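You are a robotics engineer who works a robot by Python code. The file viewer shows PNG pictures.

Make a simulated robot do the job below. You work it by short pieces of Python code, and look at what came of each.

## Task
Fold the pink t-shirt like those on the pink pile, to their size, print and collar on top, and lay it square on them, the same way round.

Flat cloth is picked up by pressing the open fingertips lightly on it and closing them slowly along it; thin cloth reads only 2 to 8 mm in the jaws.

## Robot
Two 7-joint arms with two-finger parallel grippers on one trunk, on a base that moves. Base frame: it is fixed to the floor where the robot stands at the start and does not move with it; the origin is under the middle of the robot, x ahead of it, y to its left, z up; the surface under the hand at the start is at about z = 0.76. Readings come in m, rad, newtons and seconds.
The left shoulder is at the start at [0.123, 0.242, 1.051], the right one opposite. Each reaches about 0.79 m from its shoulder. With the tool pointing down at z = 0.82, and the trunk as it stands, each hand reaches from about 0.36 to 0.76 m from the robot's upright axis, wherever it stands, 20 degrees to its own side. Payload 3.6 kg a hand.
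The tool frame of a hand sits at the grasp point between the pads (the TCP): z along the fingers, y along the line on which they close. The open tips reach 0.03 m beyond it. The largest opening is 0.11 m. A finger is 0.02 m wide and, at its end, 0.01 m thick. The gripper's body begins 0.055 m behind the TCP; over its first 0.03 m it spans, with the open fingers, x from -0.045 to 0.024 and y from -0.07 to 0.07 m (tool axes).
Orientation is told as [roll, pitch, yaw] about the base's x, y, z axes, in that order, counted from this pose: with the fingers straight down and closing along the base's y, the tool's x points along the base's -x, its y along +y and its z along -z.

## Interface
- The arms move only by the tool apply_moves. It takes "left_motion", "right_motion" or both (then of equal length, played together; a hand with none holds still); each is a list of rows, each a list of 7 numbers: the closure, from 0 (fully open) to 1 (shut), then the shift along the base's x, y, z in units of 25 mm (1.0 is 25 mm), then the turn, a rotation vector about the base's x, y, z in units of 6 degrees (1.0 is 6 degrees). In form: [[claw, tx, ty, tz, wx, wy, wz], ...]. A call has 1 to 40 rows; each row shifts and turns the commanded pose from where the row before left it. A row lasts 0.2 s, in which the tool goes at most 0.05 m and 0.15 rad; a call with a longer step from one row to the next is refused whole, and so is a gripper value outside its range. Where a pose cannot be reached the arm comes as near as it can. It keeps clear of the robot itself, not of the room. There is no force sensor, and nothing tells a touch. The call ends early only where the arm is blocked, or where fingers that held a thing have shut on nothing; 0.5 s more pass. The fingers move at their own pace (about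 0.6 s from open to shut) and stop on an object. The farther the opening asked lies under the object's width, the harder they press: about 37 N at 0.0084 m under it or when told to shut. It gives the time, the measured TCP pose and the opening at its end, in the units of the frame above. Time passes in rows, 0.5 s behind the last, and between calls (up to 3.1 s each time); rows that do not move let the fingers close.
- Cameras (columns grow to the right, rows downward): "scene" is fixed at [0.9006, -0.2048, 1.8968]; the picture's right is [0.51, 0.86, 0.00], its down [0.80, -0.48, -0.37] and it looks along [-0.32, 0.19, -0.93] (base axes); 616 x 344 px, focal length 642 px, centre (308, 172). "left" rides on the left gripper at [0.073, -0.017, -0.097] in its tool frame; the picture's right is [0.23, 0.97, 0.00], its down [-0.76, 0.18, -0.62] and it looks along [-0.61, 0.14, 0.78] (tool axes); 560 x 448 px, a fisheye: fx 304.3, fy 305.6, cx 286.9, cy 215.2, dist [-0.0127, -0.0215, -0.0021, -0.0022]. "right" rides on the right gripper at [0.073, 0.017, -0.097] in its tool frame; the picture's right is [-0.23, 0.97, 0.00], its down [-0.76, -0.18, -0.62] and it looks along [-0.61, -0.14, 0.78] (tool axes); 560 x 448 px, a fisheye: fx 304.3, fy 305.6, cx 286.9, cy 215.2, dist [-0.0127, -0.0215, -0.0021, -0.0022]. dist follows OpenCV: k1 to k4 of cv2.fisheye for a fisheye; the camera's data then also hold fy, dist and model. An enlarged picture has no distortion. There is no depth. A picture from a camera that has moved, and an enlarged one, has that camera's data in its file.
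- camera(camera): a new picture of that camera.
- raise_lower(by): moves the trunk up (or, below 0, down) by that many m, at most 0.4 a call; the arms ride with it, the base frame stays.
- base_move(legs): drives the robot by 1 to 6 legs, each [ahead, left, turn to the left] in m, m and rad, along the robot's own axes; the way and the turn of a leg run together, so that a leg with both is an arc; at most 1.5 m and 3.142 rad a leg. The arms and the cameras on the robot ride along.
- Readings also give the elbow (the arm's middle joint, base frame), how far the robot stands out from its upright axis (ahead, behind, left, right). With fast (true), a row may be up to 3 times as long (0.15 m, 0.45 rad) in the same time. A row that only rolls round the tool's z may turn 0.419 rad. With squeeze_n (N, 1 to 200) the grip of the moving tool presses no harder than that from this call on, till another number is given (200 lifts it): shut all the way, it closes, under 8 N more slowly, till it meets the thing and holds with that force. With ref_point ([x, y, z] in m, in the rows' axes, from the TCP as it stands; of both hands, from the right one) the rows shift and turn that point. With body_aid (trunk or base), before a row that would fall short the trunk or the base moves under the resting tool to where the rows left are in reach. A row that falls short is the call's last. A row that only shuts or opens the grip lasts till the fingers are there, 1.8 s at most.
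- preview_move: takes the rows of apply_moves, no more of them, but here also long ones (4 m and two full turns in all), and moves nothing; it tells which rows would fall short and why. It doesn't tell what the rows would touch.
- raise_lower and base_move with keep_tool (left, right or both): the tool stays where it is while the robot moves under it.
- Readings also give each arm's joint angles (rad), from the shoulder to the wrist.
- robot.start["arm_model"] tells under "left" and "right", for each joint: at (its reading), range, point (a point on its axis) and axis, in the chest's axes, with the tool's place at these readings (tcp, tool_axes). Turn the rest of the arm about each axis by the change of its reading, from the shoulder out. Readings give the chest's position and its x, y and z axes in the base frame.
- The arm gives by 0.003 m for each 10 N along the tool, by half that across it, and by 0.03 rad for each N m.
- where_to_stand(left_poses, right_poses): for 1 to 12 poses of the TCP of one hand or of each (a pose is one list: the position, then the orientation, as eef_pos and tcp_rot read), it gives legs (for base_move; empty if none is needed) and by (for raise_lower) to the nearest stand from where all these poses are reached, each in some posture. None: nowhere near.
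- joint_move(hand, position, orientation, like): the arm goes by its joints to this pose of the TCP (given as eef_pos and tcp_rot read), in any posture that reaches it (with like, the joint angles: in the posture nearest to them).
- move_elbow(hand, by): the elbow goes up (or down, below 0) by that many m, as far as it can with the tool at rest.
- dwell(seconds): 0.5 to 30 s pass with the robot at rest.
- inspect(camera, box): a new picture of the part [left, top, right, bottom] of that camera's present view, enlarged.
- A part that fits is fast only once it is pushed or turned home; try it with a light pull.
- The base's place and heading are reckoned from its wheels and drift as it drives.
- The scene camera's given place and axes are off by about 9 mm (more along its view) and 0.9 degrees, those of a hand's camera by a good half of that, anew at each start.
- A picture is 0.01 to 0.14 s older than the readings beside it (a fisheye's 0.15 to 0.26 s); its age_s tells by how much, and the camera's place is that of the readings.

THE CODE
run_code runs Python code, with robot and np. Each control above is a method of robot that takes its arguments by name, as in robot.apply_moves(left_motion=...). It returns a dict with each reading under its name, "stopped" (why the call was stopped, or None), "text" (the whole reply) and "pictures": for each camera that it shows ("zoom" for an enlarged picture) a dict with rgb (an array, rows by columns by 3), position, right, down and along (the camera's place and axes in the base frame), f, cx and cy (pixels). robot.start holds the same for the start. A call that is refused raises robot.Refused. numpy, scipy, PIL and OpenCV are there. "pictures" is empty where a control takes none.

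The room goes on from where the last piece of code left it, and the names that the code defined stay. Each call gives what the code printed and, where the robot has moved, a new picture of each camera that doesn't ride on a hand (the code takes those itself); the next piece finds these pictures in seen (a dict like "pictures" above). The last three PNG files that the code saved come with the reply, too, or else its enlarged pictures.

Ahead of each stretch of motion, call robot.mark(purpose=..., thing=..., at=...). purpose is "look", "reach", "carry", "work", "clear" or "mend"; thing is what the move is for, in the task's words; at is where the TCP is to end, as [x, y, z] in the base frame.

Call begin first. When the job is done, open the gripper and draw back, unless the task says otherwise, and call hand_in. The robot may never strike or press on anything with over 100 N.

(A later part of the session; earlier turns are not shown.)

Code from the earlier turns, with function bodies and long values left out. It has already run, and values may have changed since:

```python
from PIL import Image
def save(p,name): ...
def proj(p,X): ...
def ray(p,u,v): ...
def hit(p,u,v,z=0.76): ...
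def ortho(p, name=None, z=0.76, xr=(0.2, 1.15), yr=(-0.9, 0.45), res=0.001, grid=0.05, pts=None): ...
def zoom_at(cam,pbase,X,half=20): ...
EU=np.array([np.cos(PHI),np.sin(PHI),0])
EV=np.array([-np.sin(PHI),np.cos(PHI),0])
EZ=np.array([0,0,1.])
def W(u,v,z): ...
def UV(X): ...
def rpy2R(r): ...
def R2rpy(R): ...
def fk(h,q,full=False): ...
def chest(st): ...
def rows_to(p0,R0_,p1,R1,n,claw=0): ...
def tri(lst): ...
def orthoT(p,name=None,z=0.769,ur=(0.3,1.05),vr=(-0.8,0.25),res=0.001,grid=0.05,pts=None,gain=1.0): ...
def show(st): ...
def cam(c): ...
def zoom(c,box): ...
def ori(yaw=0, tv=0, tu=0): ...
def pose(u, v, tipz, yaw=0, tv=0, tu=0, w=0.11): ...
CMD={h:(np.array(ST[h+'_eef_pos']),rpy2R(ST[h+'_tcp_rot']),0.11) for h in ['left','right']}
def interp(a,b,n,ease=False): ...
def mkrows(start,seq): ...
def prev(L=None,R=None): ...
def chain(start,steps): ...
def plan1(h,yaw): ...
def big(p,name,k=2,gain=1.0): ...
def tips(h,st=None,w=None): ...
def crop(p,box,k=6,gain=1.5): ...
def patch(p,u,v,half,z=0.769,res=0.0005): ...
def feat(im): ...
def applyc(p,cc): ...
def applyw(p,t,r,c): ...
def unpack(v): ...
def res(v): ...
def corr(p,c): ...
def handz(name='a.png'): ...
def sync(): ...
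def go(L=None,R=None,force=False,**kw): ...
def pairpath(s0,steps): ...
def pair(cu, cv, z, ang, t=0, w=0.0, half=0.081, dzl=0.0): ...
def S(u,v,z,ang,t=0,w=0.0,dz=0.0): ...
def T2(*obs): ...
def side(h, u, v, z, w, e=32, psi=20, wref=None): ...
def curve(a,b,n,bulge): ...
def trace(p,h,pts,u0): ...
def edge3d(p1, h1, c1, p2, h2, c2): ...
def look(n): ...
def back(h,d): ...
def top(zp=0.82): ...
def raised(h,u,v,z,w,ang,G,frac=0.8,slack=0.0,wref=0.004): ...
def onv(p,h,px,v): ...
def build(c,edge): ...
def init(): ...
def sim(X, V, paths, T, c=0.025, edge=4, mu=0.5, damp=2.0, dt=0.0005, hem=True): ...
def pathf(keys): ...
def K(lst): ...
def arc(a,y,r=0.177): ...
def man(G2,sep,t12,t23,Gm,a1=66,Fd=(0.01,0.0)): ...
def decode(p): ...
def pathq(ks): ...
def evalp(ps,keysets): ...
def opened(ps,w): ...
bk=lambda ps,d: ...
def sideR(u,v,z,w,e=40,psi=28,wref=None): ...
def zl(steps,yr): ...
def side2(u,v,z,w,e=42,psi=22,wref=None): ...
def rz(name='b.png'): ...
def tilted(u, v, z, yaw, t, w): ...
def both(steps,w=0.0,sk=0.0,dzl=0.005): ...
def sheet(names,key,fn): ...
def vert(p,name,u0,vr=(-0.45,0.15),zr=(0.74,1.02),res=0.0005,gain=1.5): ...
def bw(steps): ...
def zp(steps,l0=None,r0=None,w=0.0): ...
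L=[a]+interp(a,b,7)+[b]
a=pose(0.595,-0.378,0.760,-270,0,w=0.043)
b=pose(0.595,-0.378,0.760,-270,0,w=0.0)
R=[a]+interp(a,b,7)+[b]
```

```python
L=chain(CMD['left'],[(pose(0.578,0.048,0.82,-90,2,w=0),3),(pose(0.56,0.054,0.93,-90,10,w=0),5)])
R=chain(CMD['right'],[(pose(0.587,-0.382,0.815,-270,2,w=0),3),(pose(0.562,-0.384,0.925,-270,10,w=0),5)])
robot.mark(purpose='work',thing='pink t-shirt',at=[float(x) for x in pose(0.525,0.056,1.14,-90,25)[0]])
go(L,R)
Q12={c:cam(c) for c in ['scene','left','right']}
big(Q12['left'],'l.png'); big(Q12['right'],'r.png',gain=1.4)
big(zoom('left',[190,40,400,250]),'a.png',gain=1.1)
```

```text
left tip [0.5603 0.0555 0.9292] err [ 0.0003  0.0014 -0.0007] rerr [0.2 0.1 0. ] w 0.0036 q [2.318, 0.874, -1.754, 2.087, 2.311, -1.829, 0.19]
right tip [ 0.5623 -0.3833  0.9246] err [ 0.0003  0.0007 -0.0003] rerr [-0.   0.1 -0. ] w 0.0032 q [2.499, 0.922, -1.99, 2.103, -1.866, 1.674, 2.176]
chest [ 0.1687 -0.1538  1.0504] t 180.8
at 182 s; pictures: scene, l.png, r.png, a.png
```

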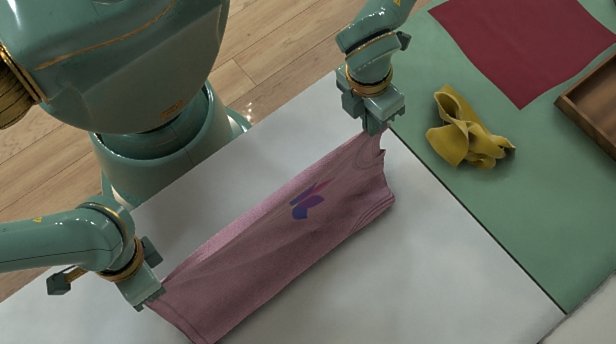

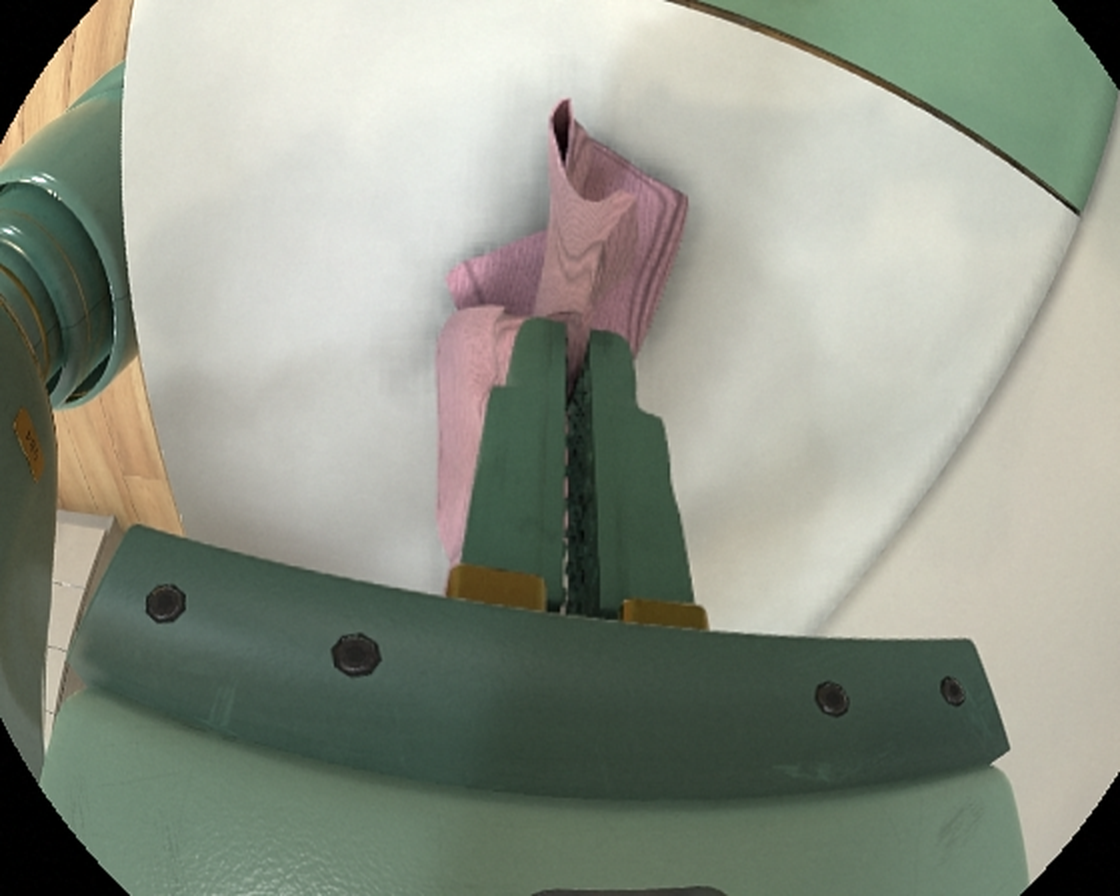

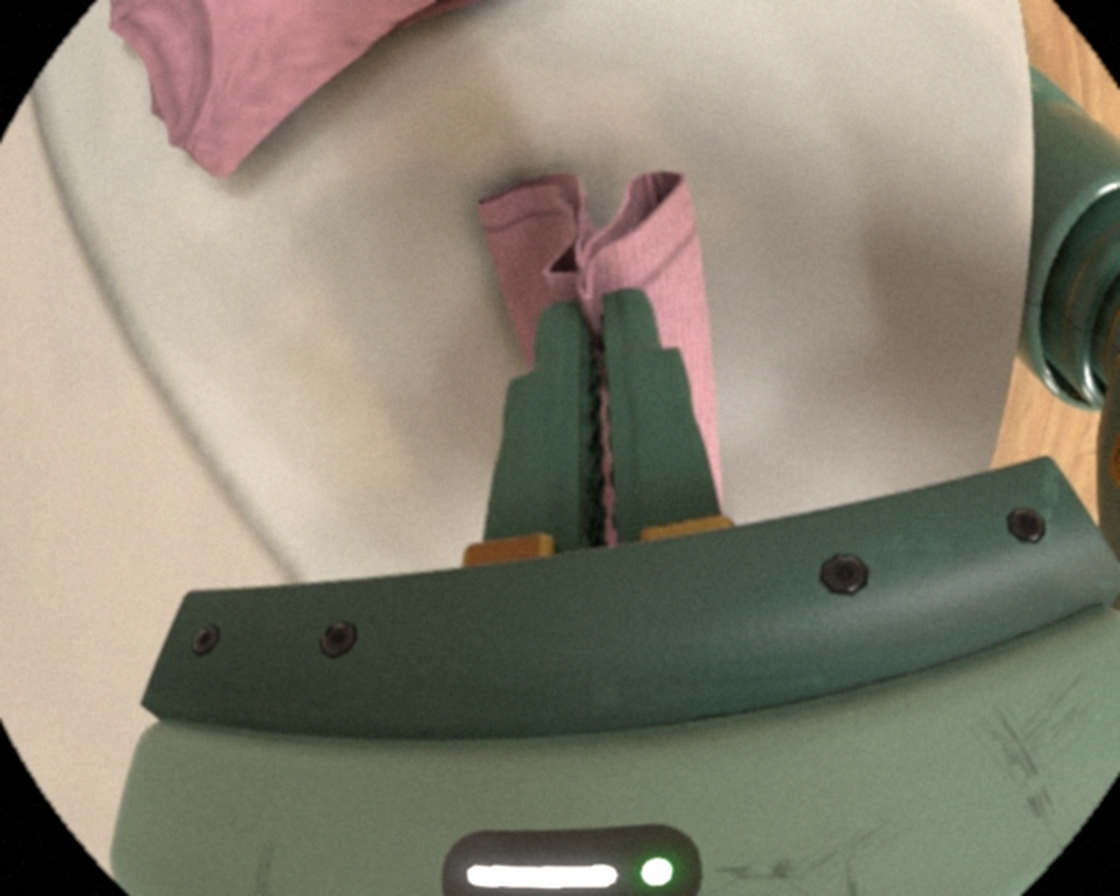

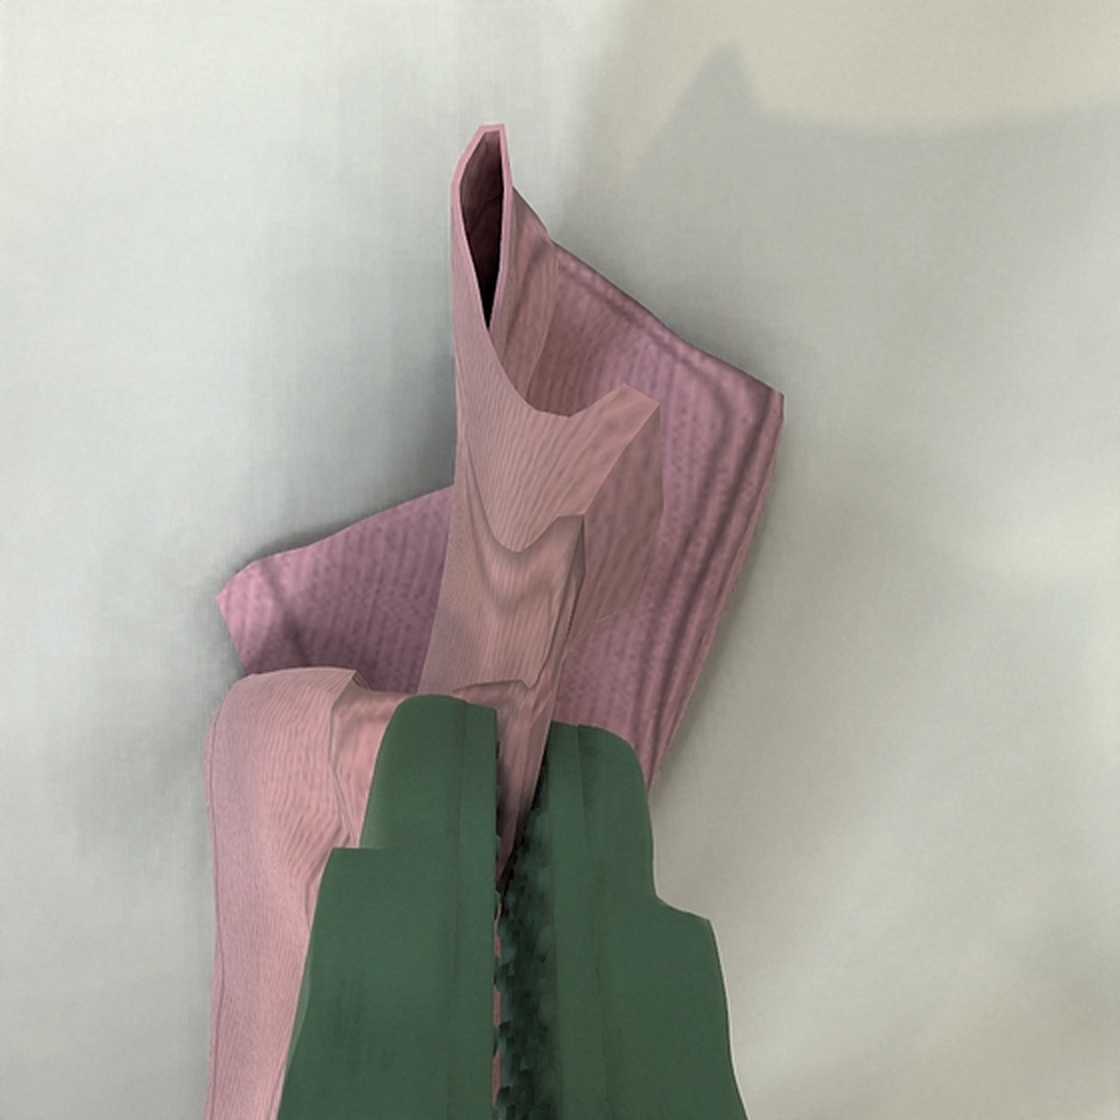

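```python
VL,VR=0.057,-0.386
L,R=zp([(0.545,1.01,16,3,0),(0.525,1.135,25,5,0)])
go(L,R)
Q13={c:cam(c) for c in ['scene','left','right']}
big(Q13['left'],'l.png'); big(Q13['right'],'r.png',gain=1.4)
big(Q13['scene'],'s.png',gain=1.2)
```

```text
left tip [0.526  0.0588 1.1406] err [0.001  0.0017 0.0006] rerr [ 0.1 -0.  -0.1] w 0.0034 q [2.773, 0.841, -1.607, 1.948, 2.733, -2.164, 0.312]
right tip [ 0.5257 -0.3855  1.135 ] err [0.0008 0.0005 0.    ] rerr [-0.   0.2  0.3] w 0.0032 q [2.719, 0.915, -1.545, 1.976, -1.997, 2.248, 1.873]
chest [ 0.1683 -0.1538  1.0507] t 184.1
at 186 s; pictures: scene, l.png, r.png, s.png
```

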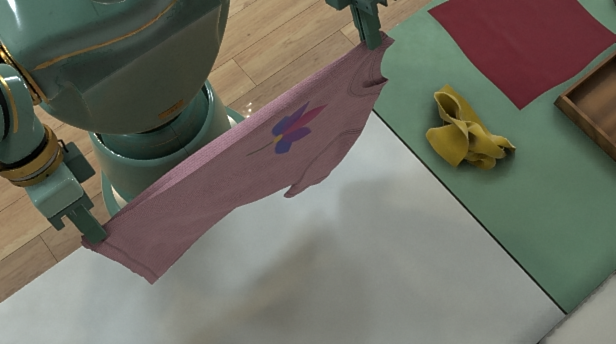

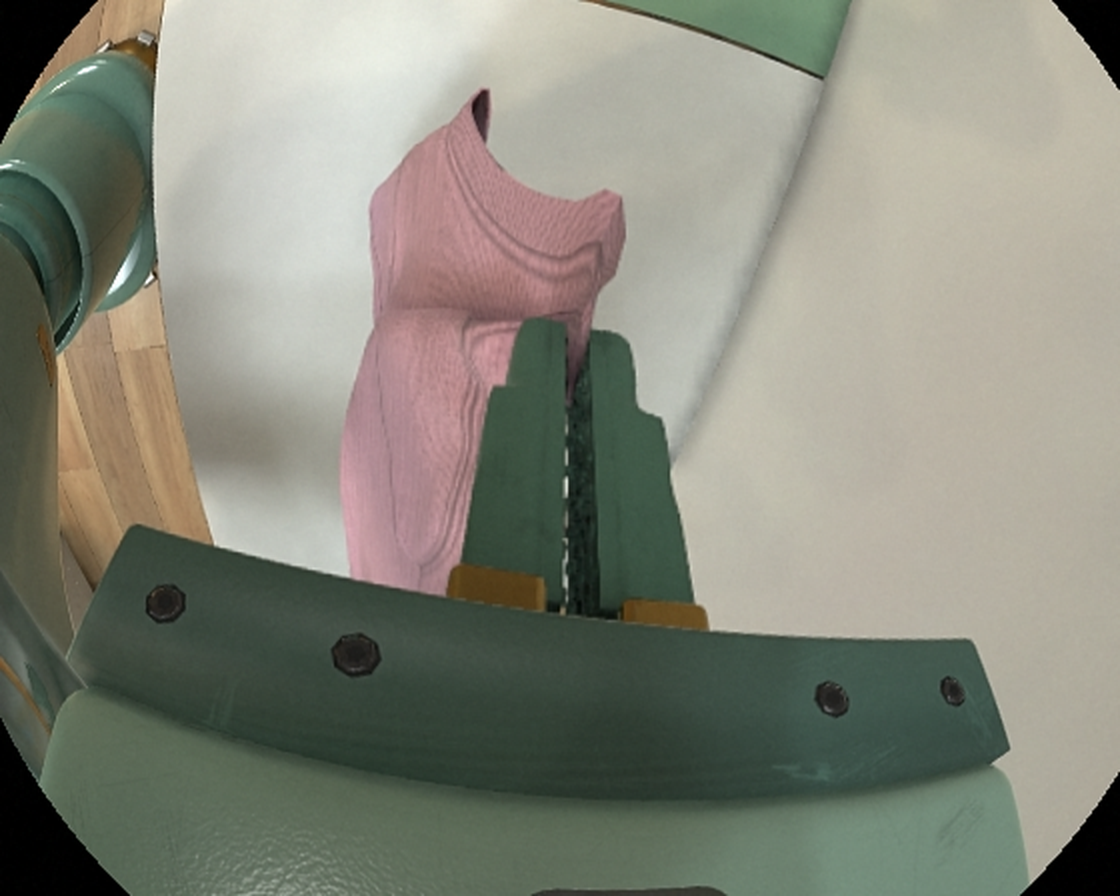

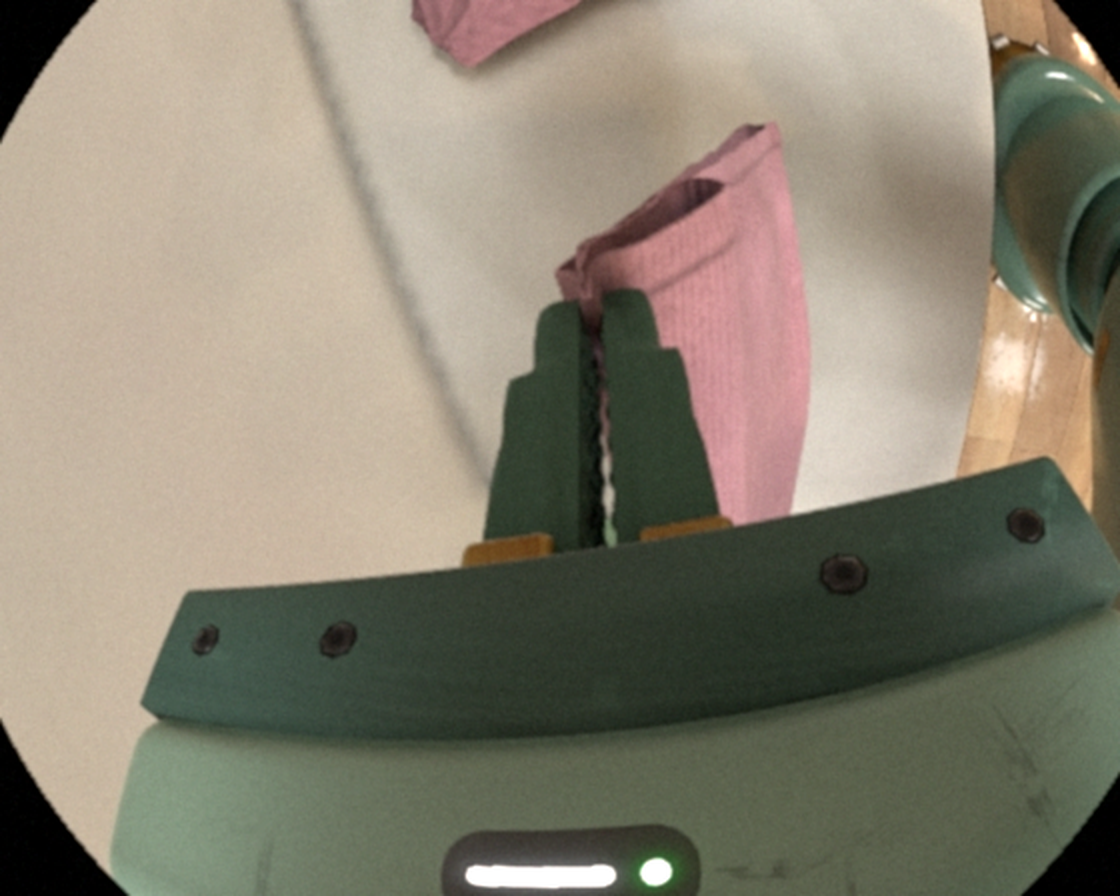

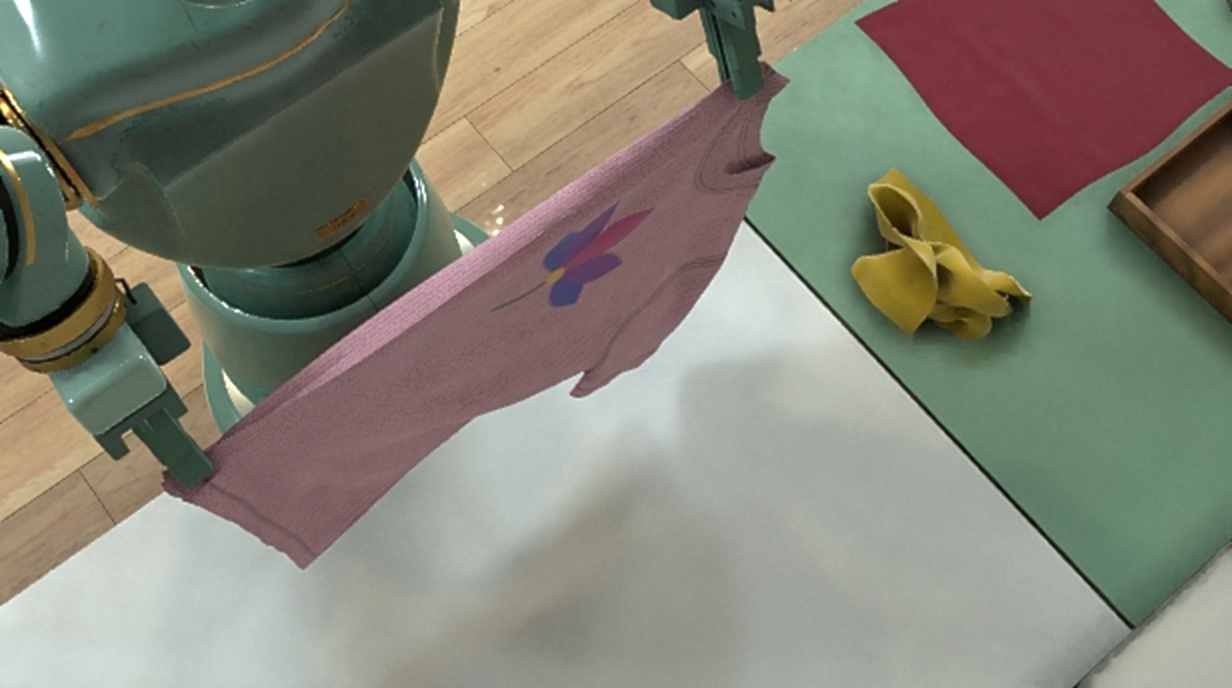

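```python
s,l,r_=Q13['scene'],Q13['left'],Q13['right']
print('hem corner',T2((s,'scene',305,568),(r_,'right',762,126)))
print('far collar',T2((s,'scene',774,158),(l,'left',485,91)))
print('near collar',T2((s,'scene',789,80),(l,'left',612,191)))
print('far shoulder',T2((s,'scene',722,262),(l,'left',372,200)))
zc=zoom('scene',[70,20,410,300])
vert(corr(zc,'scene'),'c.png',0.53,zr=(0.74,1.2),res=0.0006)
big(zoom('left',[150,120,330,300]),'a.png',gain=1.1)
big(zoom('right',[260,50,420,210]),'b.png',gain=1.5)
```

```text
hem corner (array([ 0.5336, -0.3765,  0.8726]), array([0.0028, 0.0028]))
far collar (array([0.5375, 0.0995, 1.014 ]), array([0.0005, 0.0006]))
near collar (array([0.5363, 0.0965, 1.1239]), array([0.0013, 0.0013]))
far shoulder (array([0.5329, 0.0318, 0.9203]), array([0.0223, 0.0223]))
at 186 s; pictures: c.png, a.png, b.png
```

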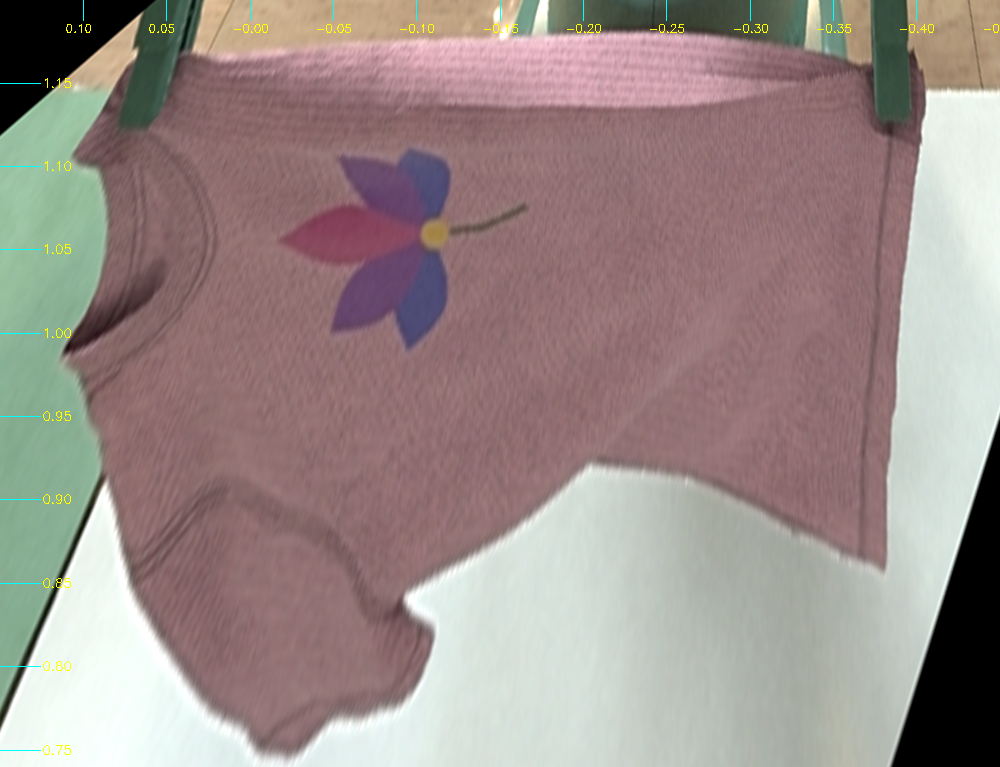

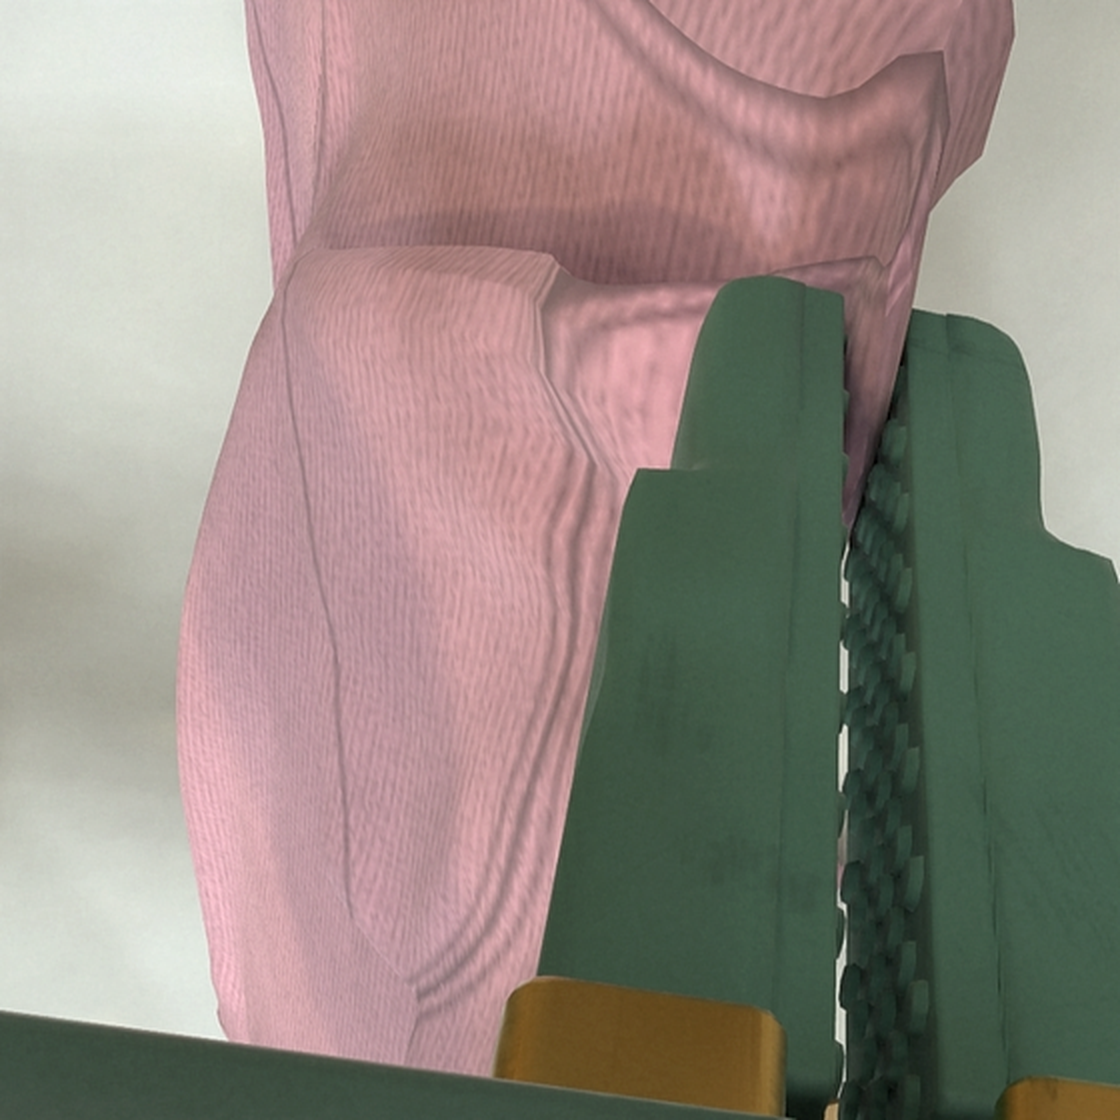

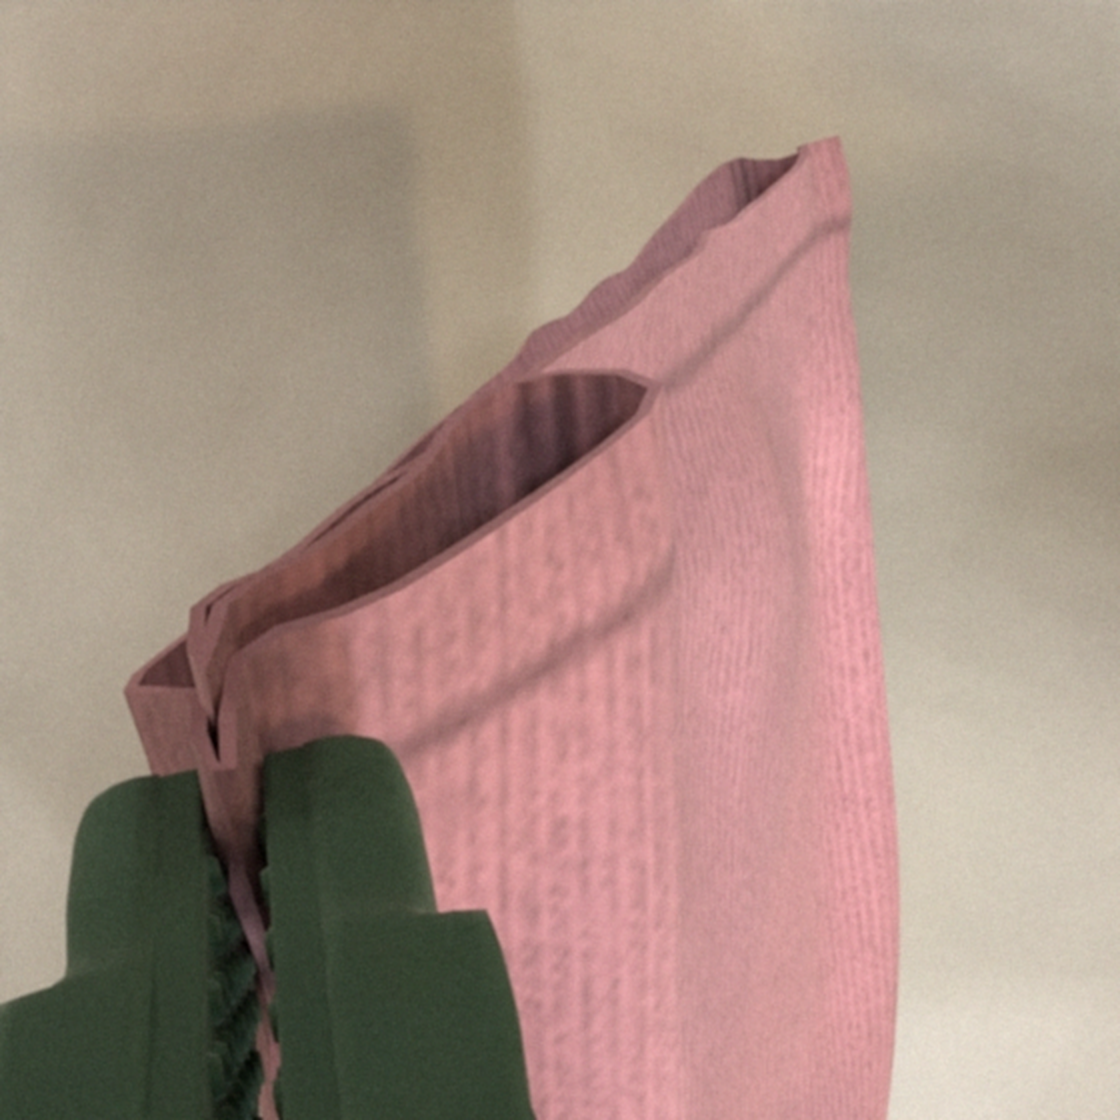

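```python
VL,VR=0.059,-0.390
L,R=zp([(0.545,1.118,24,2,0),(0.658,1.022,20,7,0),(0.768,0.957,15,6,0),(0.782,0.95,15,2,0)])
robot.mark(purpose='work',thing='pink t-shirt',at=[float(x) for x in L[-1][0]])
go(L,R)
Q14={c:cam(c) for c in ['scene','left','right']}
orthoT(corr(Q14['left'],'left'),'a.png',z=0.765,ur=(0.5,0.86),vr=(-0.25,0.15),res=0.0005,gain=1.0)
orthoT(corr(Q14['right'],'right'),'c.png',z=0.765,ur=(0.5,0.86),vr=(-0.5,-0.1),res=0.0005,gain=1.4)
orthoT(corr(Q14['scene'],'scene'),'b.png',z=0.765,ur=(0.4,0.9),vr=(-0.5,0.2),res=0.0006,gain=1.2)
```

```text
left tip [0.7825 0.0608 0.9544] err [ 0.0005  0.0019 -0.0006] rerr [-0.1 -0.  -0.1] w 0.0034 q [2.07, 0.426, -1.52, 1.007, 2.119, -1.892, -0.393]
right tip [ 0.7832 -0.3884  0.9496] err [ 0.0012  0.0016 -0.0004] rerr [ 0. -0.  0.] w 0.0032 q [2.138, 0.49, -1.679, 1.04, -2.072, 1.789, 1.567]
chest [ 0.1686 -0.1539  1.0506] t 189.4
at 191 s; pictures: scene, a.png, c.png, b.png
```

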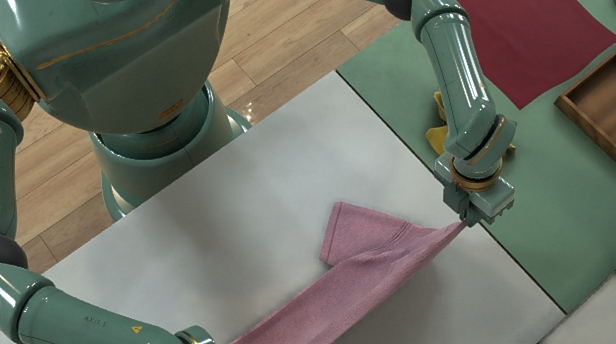

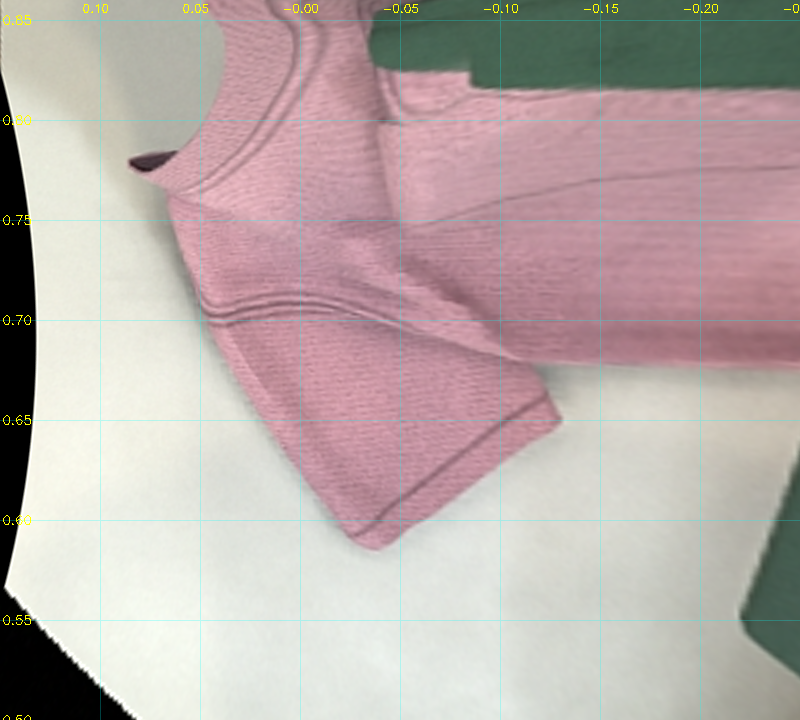

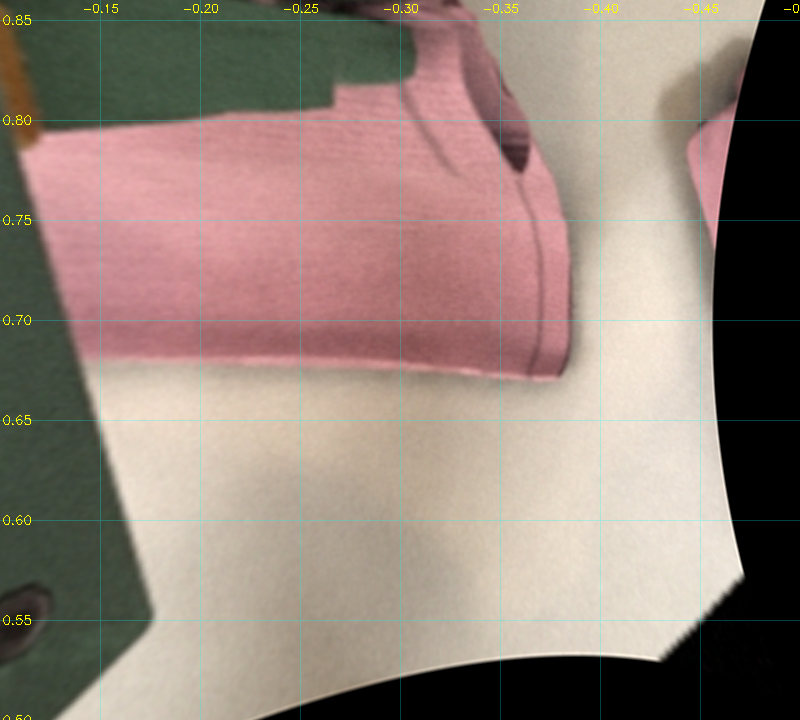

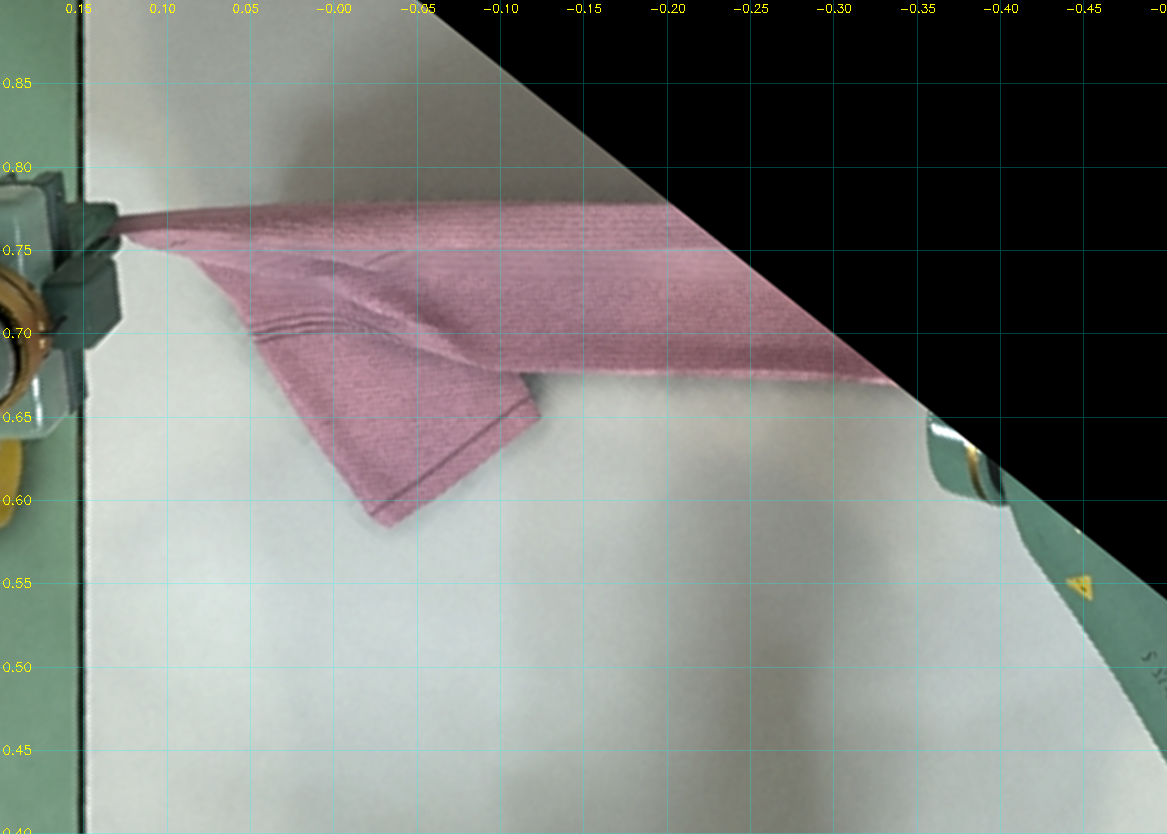

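```python
VL,VR=0.058,-0.388
L,R=zp([(0.769,0.938,16,2,-0.002),(0.744,0.916,18,2,-0.003),(0.669,0.851,23,5,-0.005),(0.618,0.796,28,4,-0.007),(0.604,0.778,30,2,-0.007)])
robot.mark(purpose='work',thing='pink t-shirt',at=[float(x) for x in L[-1][0]])
go(L,R)
Q15={c:cam(c) for c in ['scene','left','right']}
Image.fromarray(np.hstack([Q15['left']['rgb'],np.clip(Q15['right']['rgb']*1.3,0,255).astype(np.uint8)])).save('a.png')
orthoT(corr(Q15['right'],'right'),'c.png',z=0.772,ur=(0.5,0.86),vr=(-0.5,-0.1),res=0.0005,gain=1.4)
orthoT(corr(Q15['scene'],'scene'),'b.png',z=0.772,ur=(0.4,0.9),vr=(-0.5,0.2),res=0.0006,gain=1.2)
```

```text
left tip [0.5969 0.0598 0.7827] err [-0.0001  0.0019 -0.0003] rerr [ 0.  -0.  -0.1] w 0.0034 q [1.763, 0.955, -1.71, 2.257, 1.319, -1.578, 0.307]
right tip [ 0.6048 -0.3861  0.7776] err [ 0.0009  0.002  -0.0004] rerr [-0.2  0.2  0.1] w 0.0032 q [1.798, 1.018, -1.765, 2.236, -2.716, 1.496, 2.51]
chest [ 0.1687 -0.1538  1.0502] t 194.0
at 194 s; pictures: scene, a.png, c.png, b.png
```

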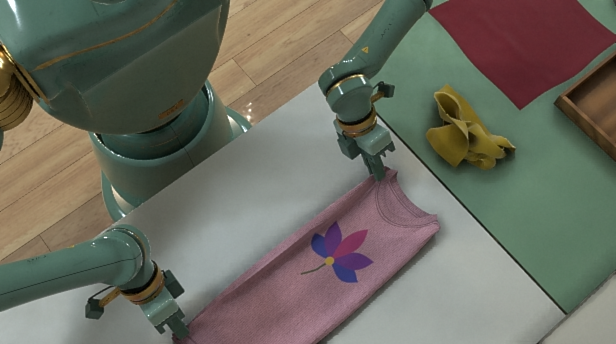

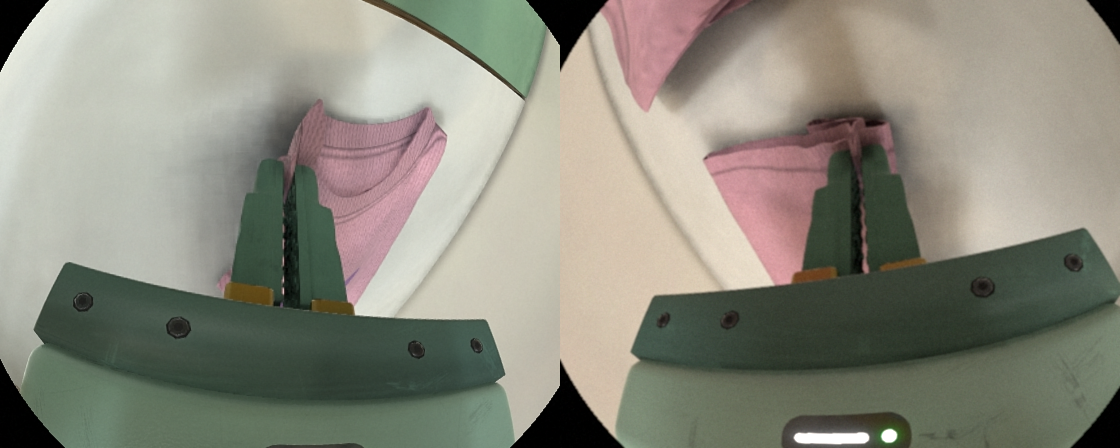

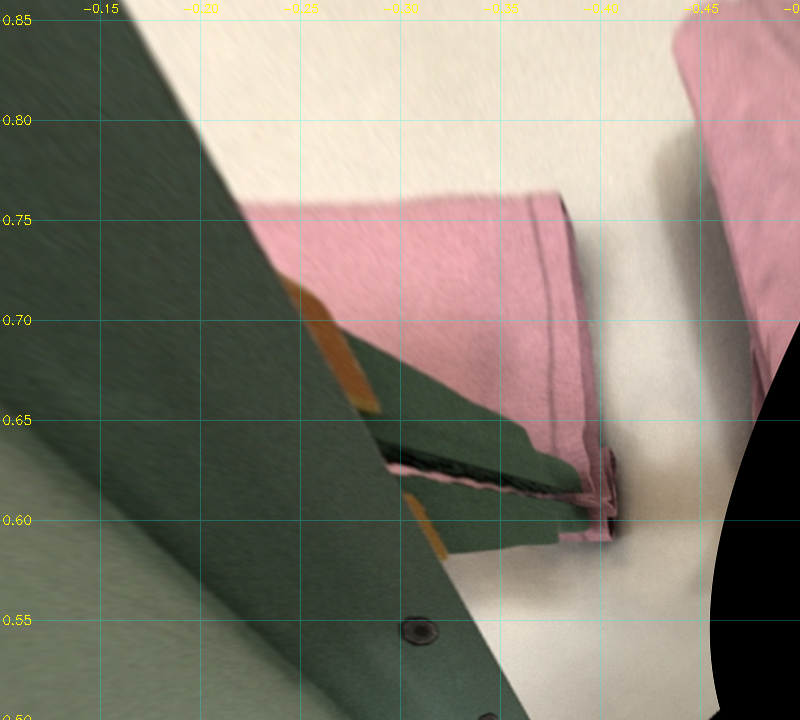

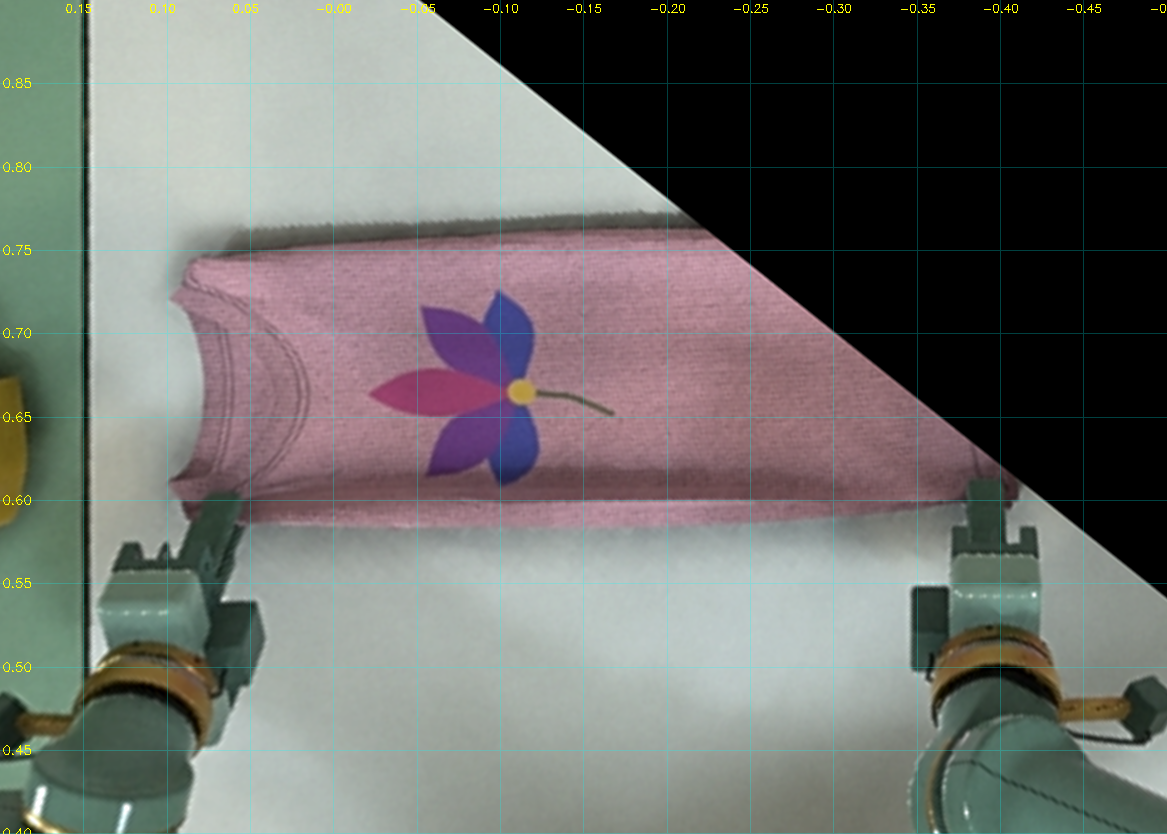

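```python
L=chain(CMD['left'],[(pose(0.597,0.058,0.783,-90,30,w=0.02),2),(pose(0.582,0.058,0.807,-90,30,w=0.05),2),(pose(0.578,0.04,0.85,-82,24,w=0.05),2),(tilted(0.61,-0.14,0.88,0,0,0.05),13)])
R=chain(CMD['right'],[(pose(0.604,-0.388,0.778,-270,30,w=0.02),2),(pose(0.589,-0.388,0.802,-270,30,w=0.05),2),(pose(0.60,-0.39,0.845,-262,26,w=0.05),2),(tilted(0.77,-0.425,0.885,-180,15,0.0),13)])
print(L[-1][1][:,2]@np.array([EU,EV,EZ]).T,R[-1][1][:,2]@np.array([EU,EV,EZ]).T)
robot.mark(purpose='mend',thing='top shirt of the pink pile',at=[float(x) for x in R[-1][0]])
go(L,R)
Q16={c:cam(c) for c in ['scene','left','right']}
big(Q16['right'],'r.png',gain=1.4)
orthoT(corr(Q16['right'],'right'),'c.png',z=0.797,ur=(0.52,0.92),vr=(-0.75,-0.3),res=0.0005,gain=1.4)
orthoT(corr(Q16['scene'],'scene'),'b.png',z=0.772,ur=(0.4,0.9),vr=(-0.5,0.2),res=0.0006,gain=1.2)
```

```text
[ 0.  0. -1.] [ 0.2588  0.     -0.9659]
left tip [ 0.6104 -0.138   0.8795] err [ 0.0006  0.002  -0.0005] rerr [-0.1  0.4  0.1] w 0.0505 q [2.178, 0.187, -1.817, 1.464, 2.424, -1.716, 1.735]
right tip [ 0.7708 -0.4234  0.8849] err [ 0.0009  0.0018 -0.0001] rerr [-0.3  0.2  0.1] w 0.0 q [2.131, 0.613, -1.868, 1.197, -1.916, 1.546, 0.12]
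chest [ 0.1685 -0.1537  1.0505] t 203.6
at 204 s; pictures: scene, r.png, c.png, b.png
```

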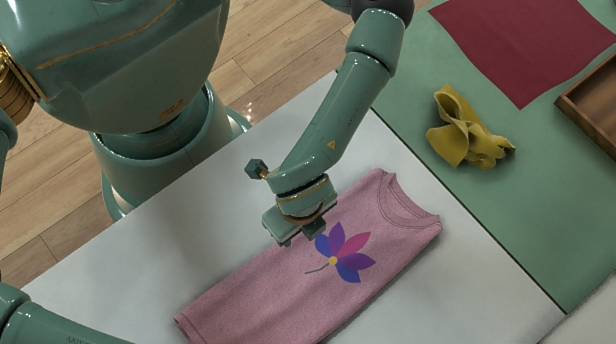

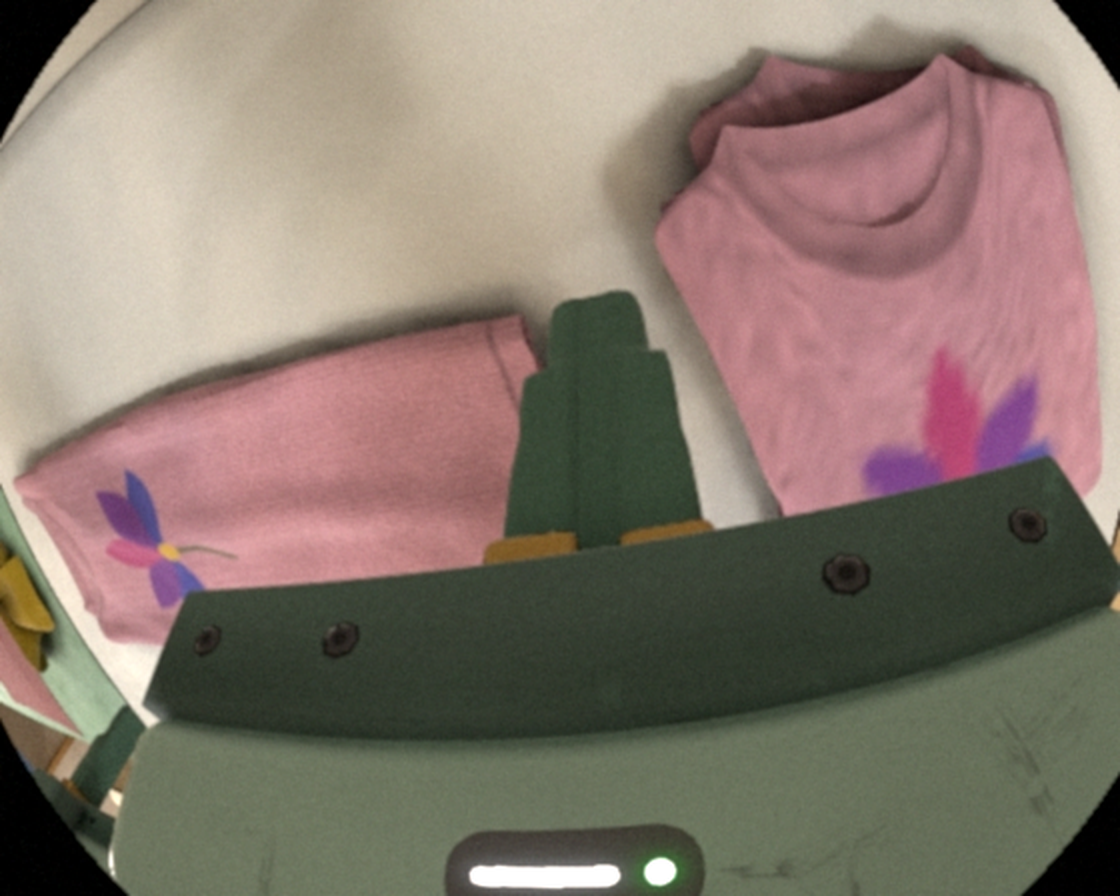

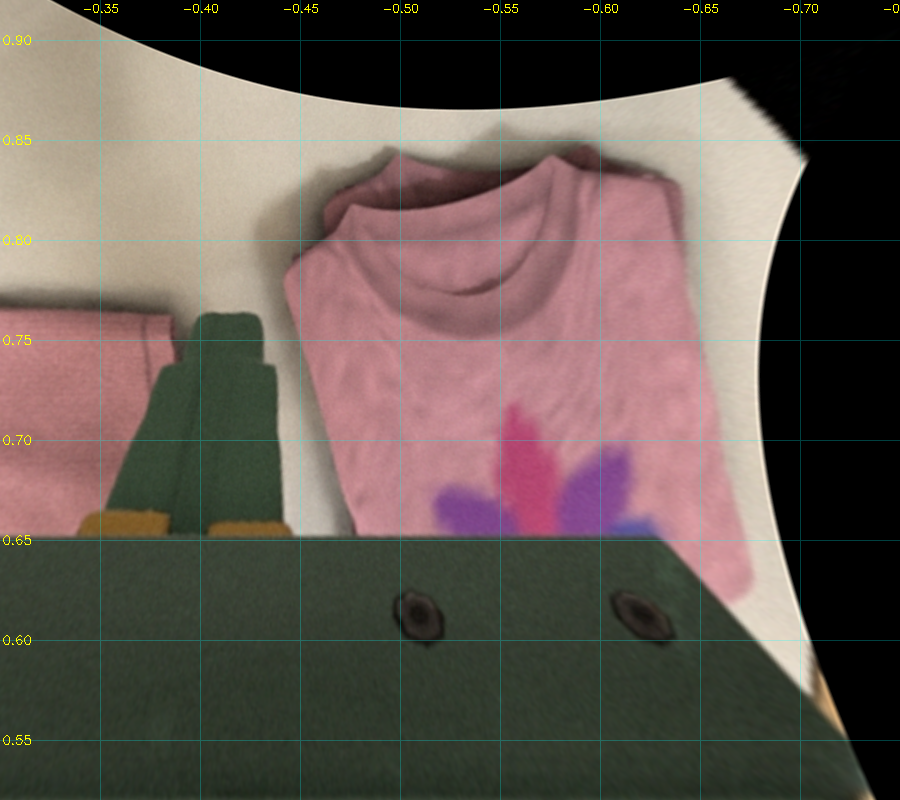

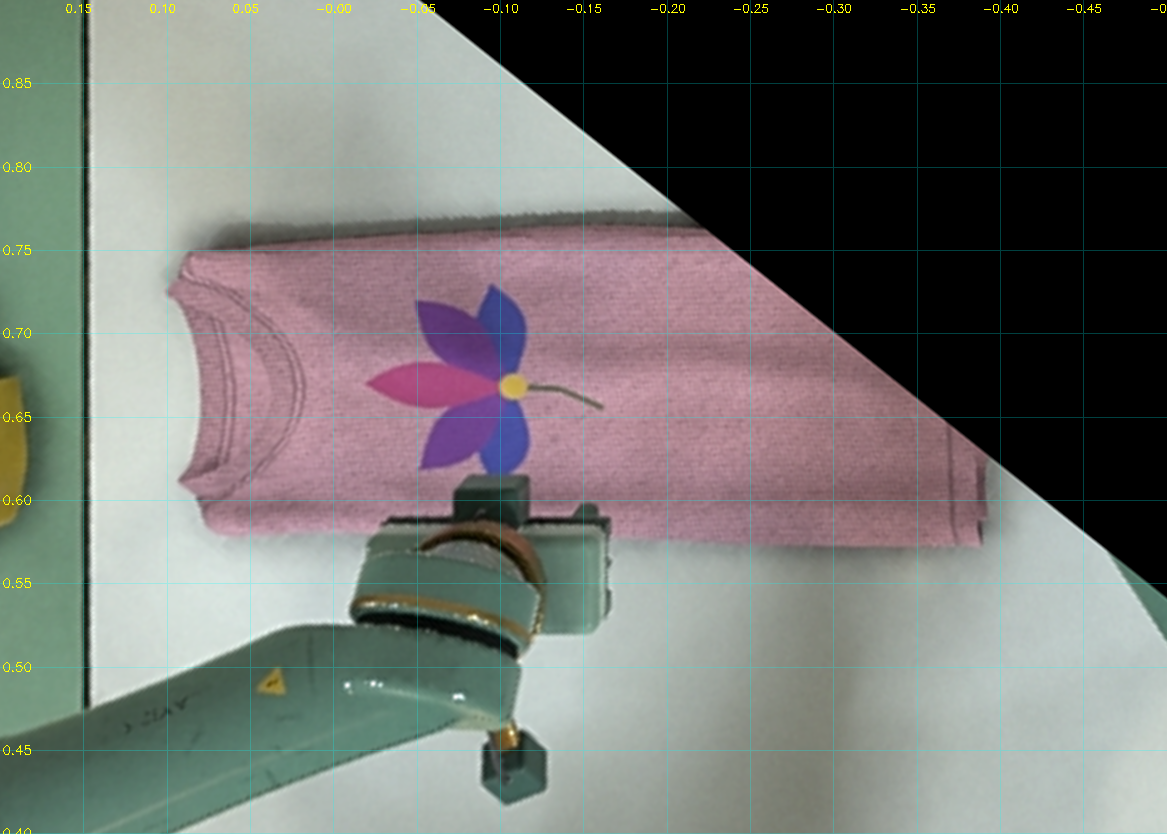

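```python
R=chain(CMD['right'],[(tilted(0.762,-0.428,0.80,-180,15,0.0),3),(tilted(0.763,-0.433,0.786,-180,15,0.0),2),(tilted(0.772,-0.465,0.786,-180,15,0.0),6)])
robot.mark(purpose='mend',thing='top shirt of the pink pile',at=[float(x) for x in R[-1][0]])
go(R=R)
Q17={c:cam(c) for c in ['right']}
big(Q17['right'],'r.png',gain=1.4)
orthoT(corr(Q17['right'],'right'),'c.png',z=0.797,ur=(0.52,0.92),vr=(-0.75,-0.3),res=0.0005,gain=1.4)
```

```text
left tip [ 0.6104 -0.1381  0.8794] err [ 0.0005  0.0019 -0.0006] rerr [-0.   0.3 -0.1] w 0.0505 q [2.178, 0.187, -1.815, 1.466, 2.423, -1.714, 1.735]
right tip [ 0.7725 -0.4639  0.7859] err [ 0.0006  0.0012 -0.0001] rerr [-0.1  0.2  0.1] w 0.0 q [1.934, 0.675, -1.855, 1.164, -1.937, 1.346, 0.134]
chest [ 0.1686 -0.154   1.0505] t 206.1
at 206 s; pictures: scene, r.png, c.png
```

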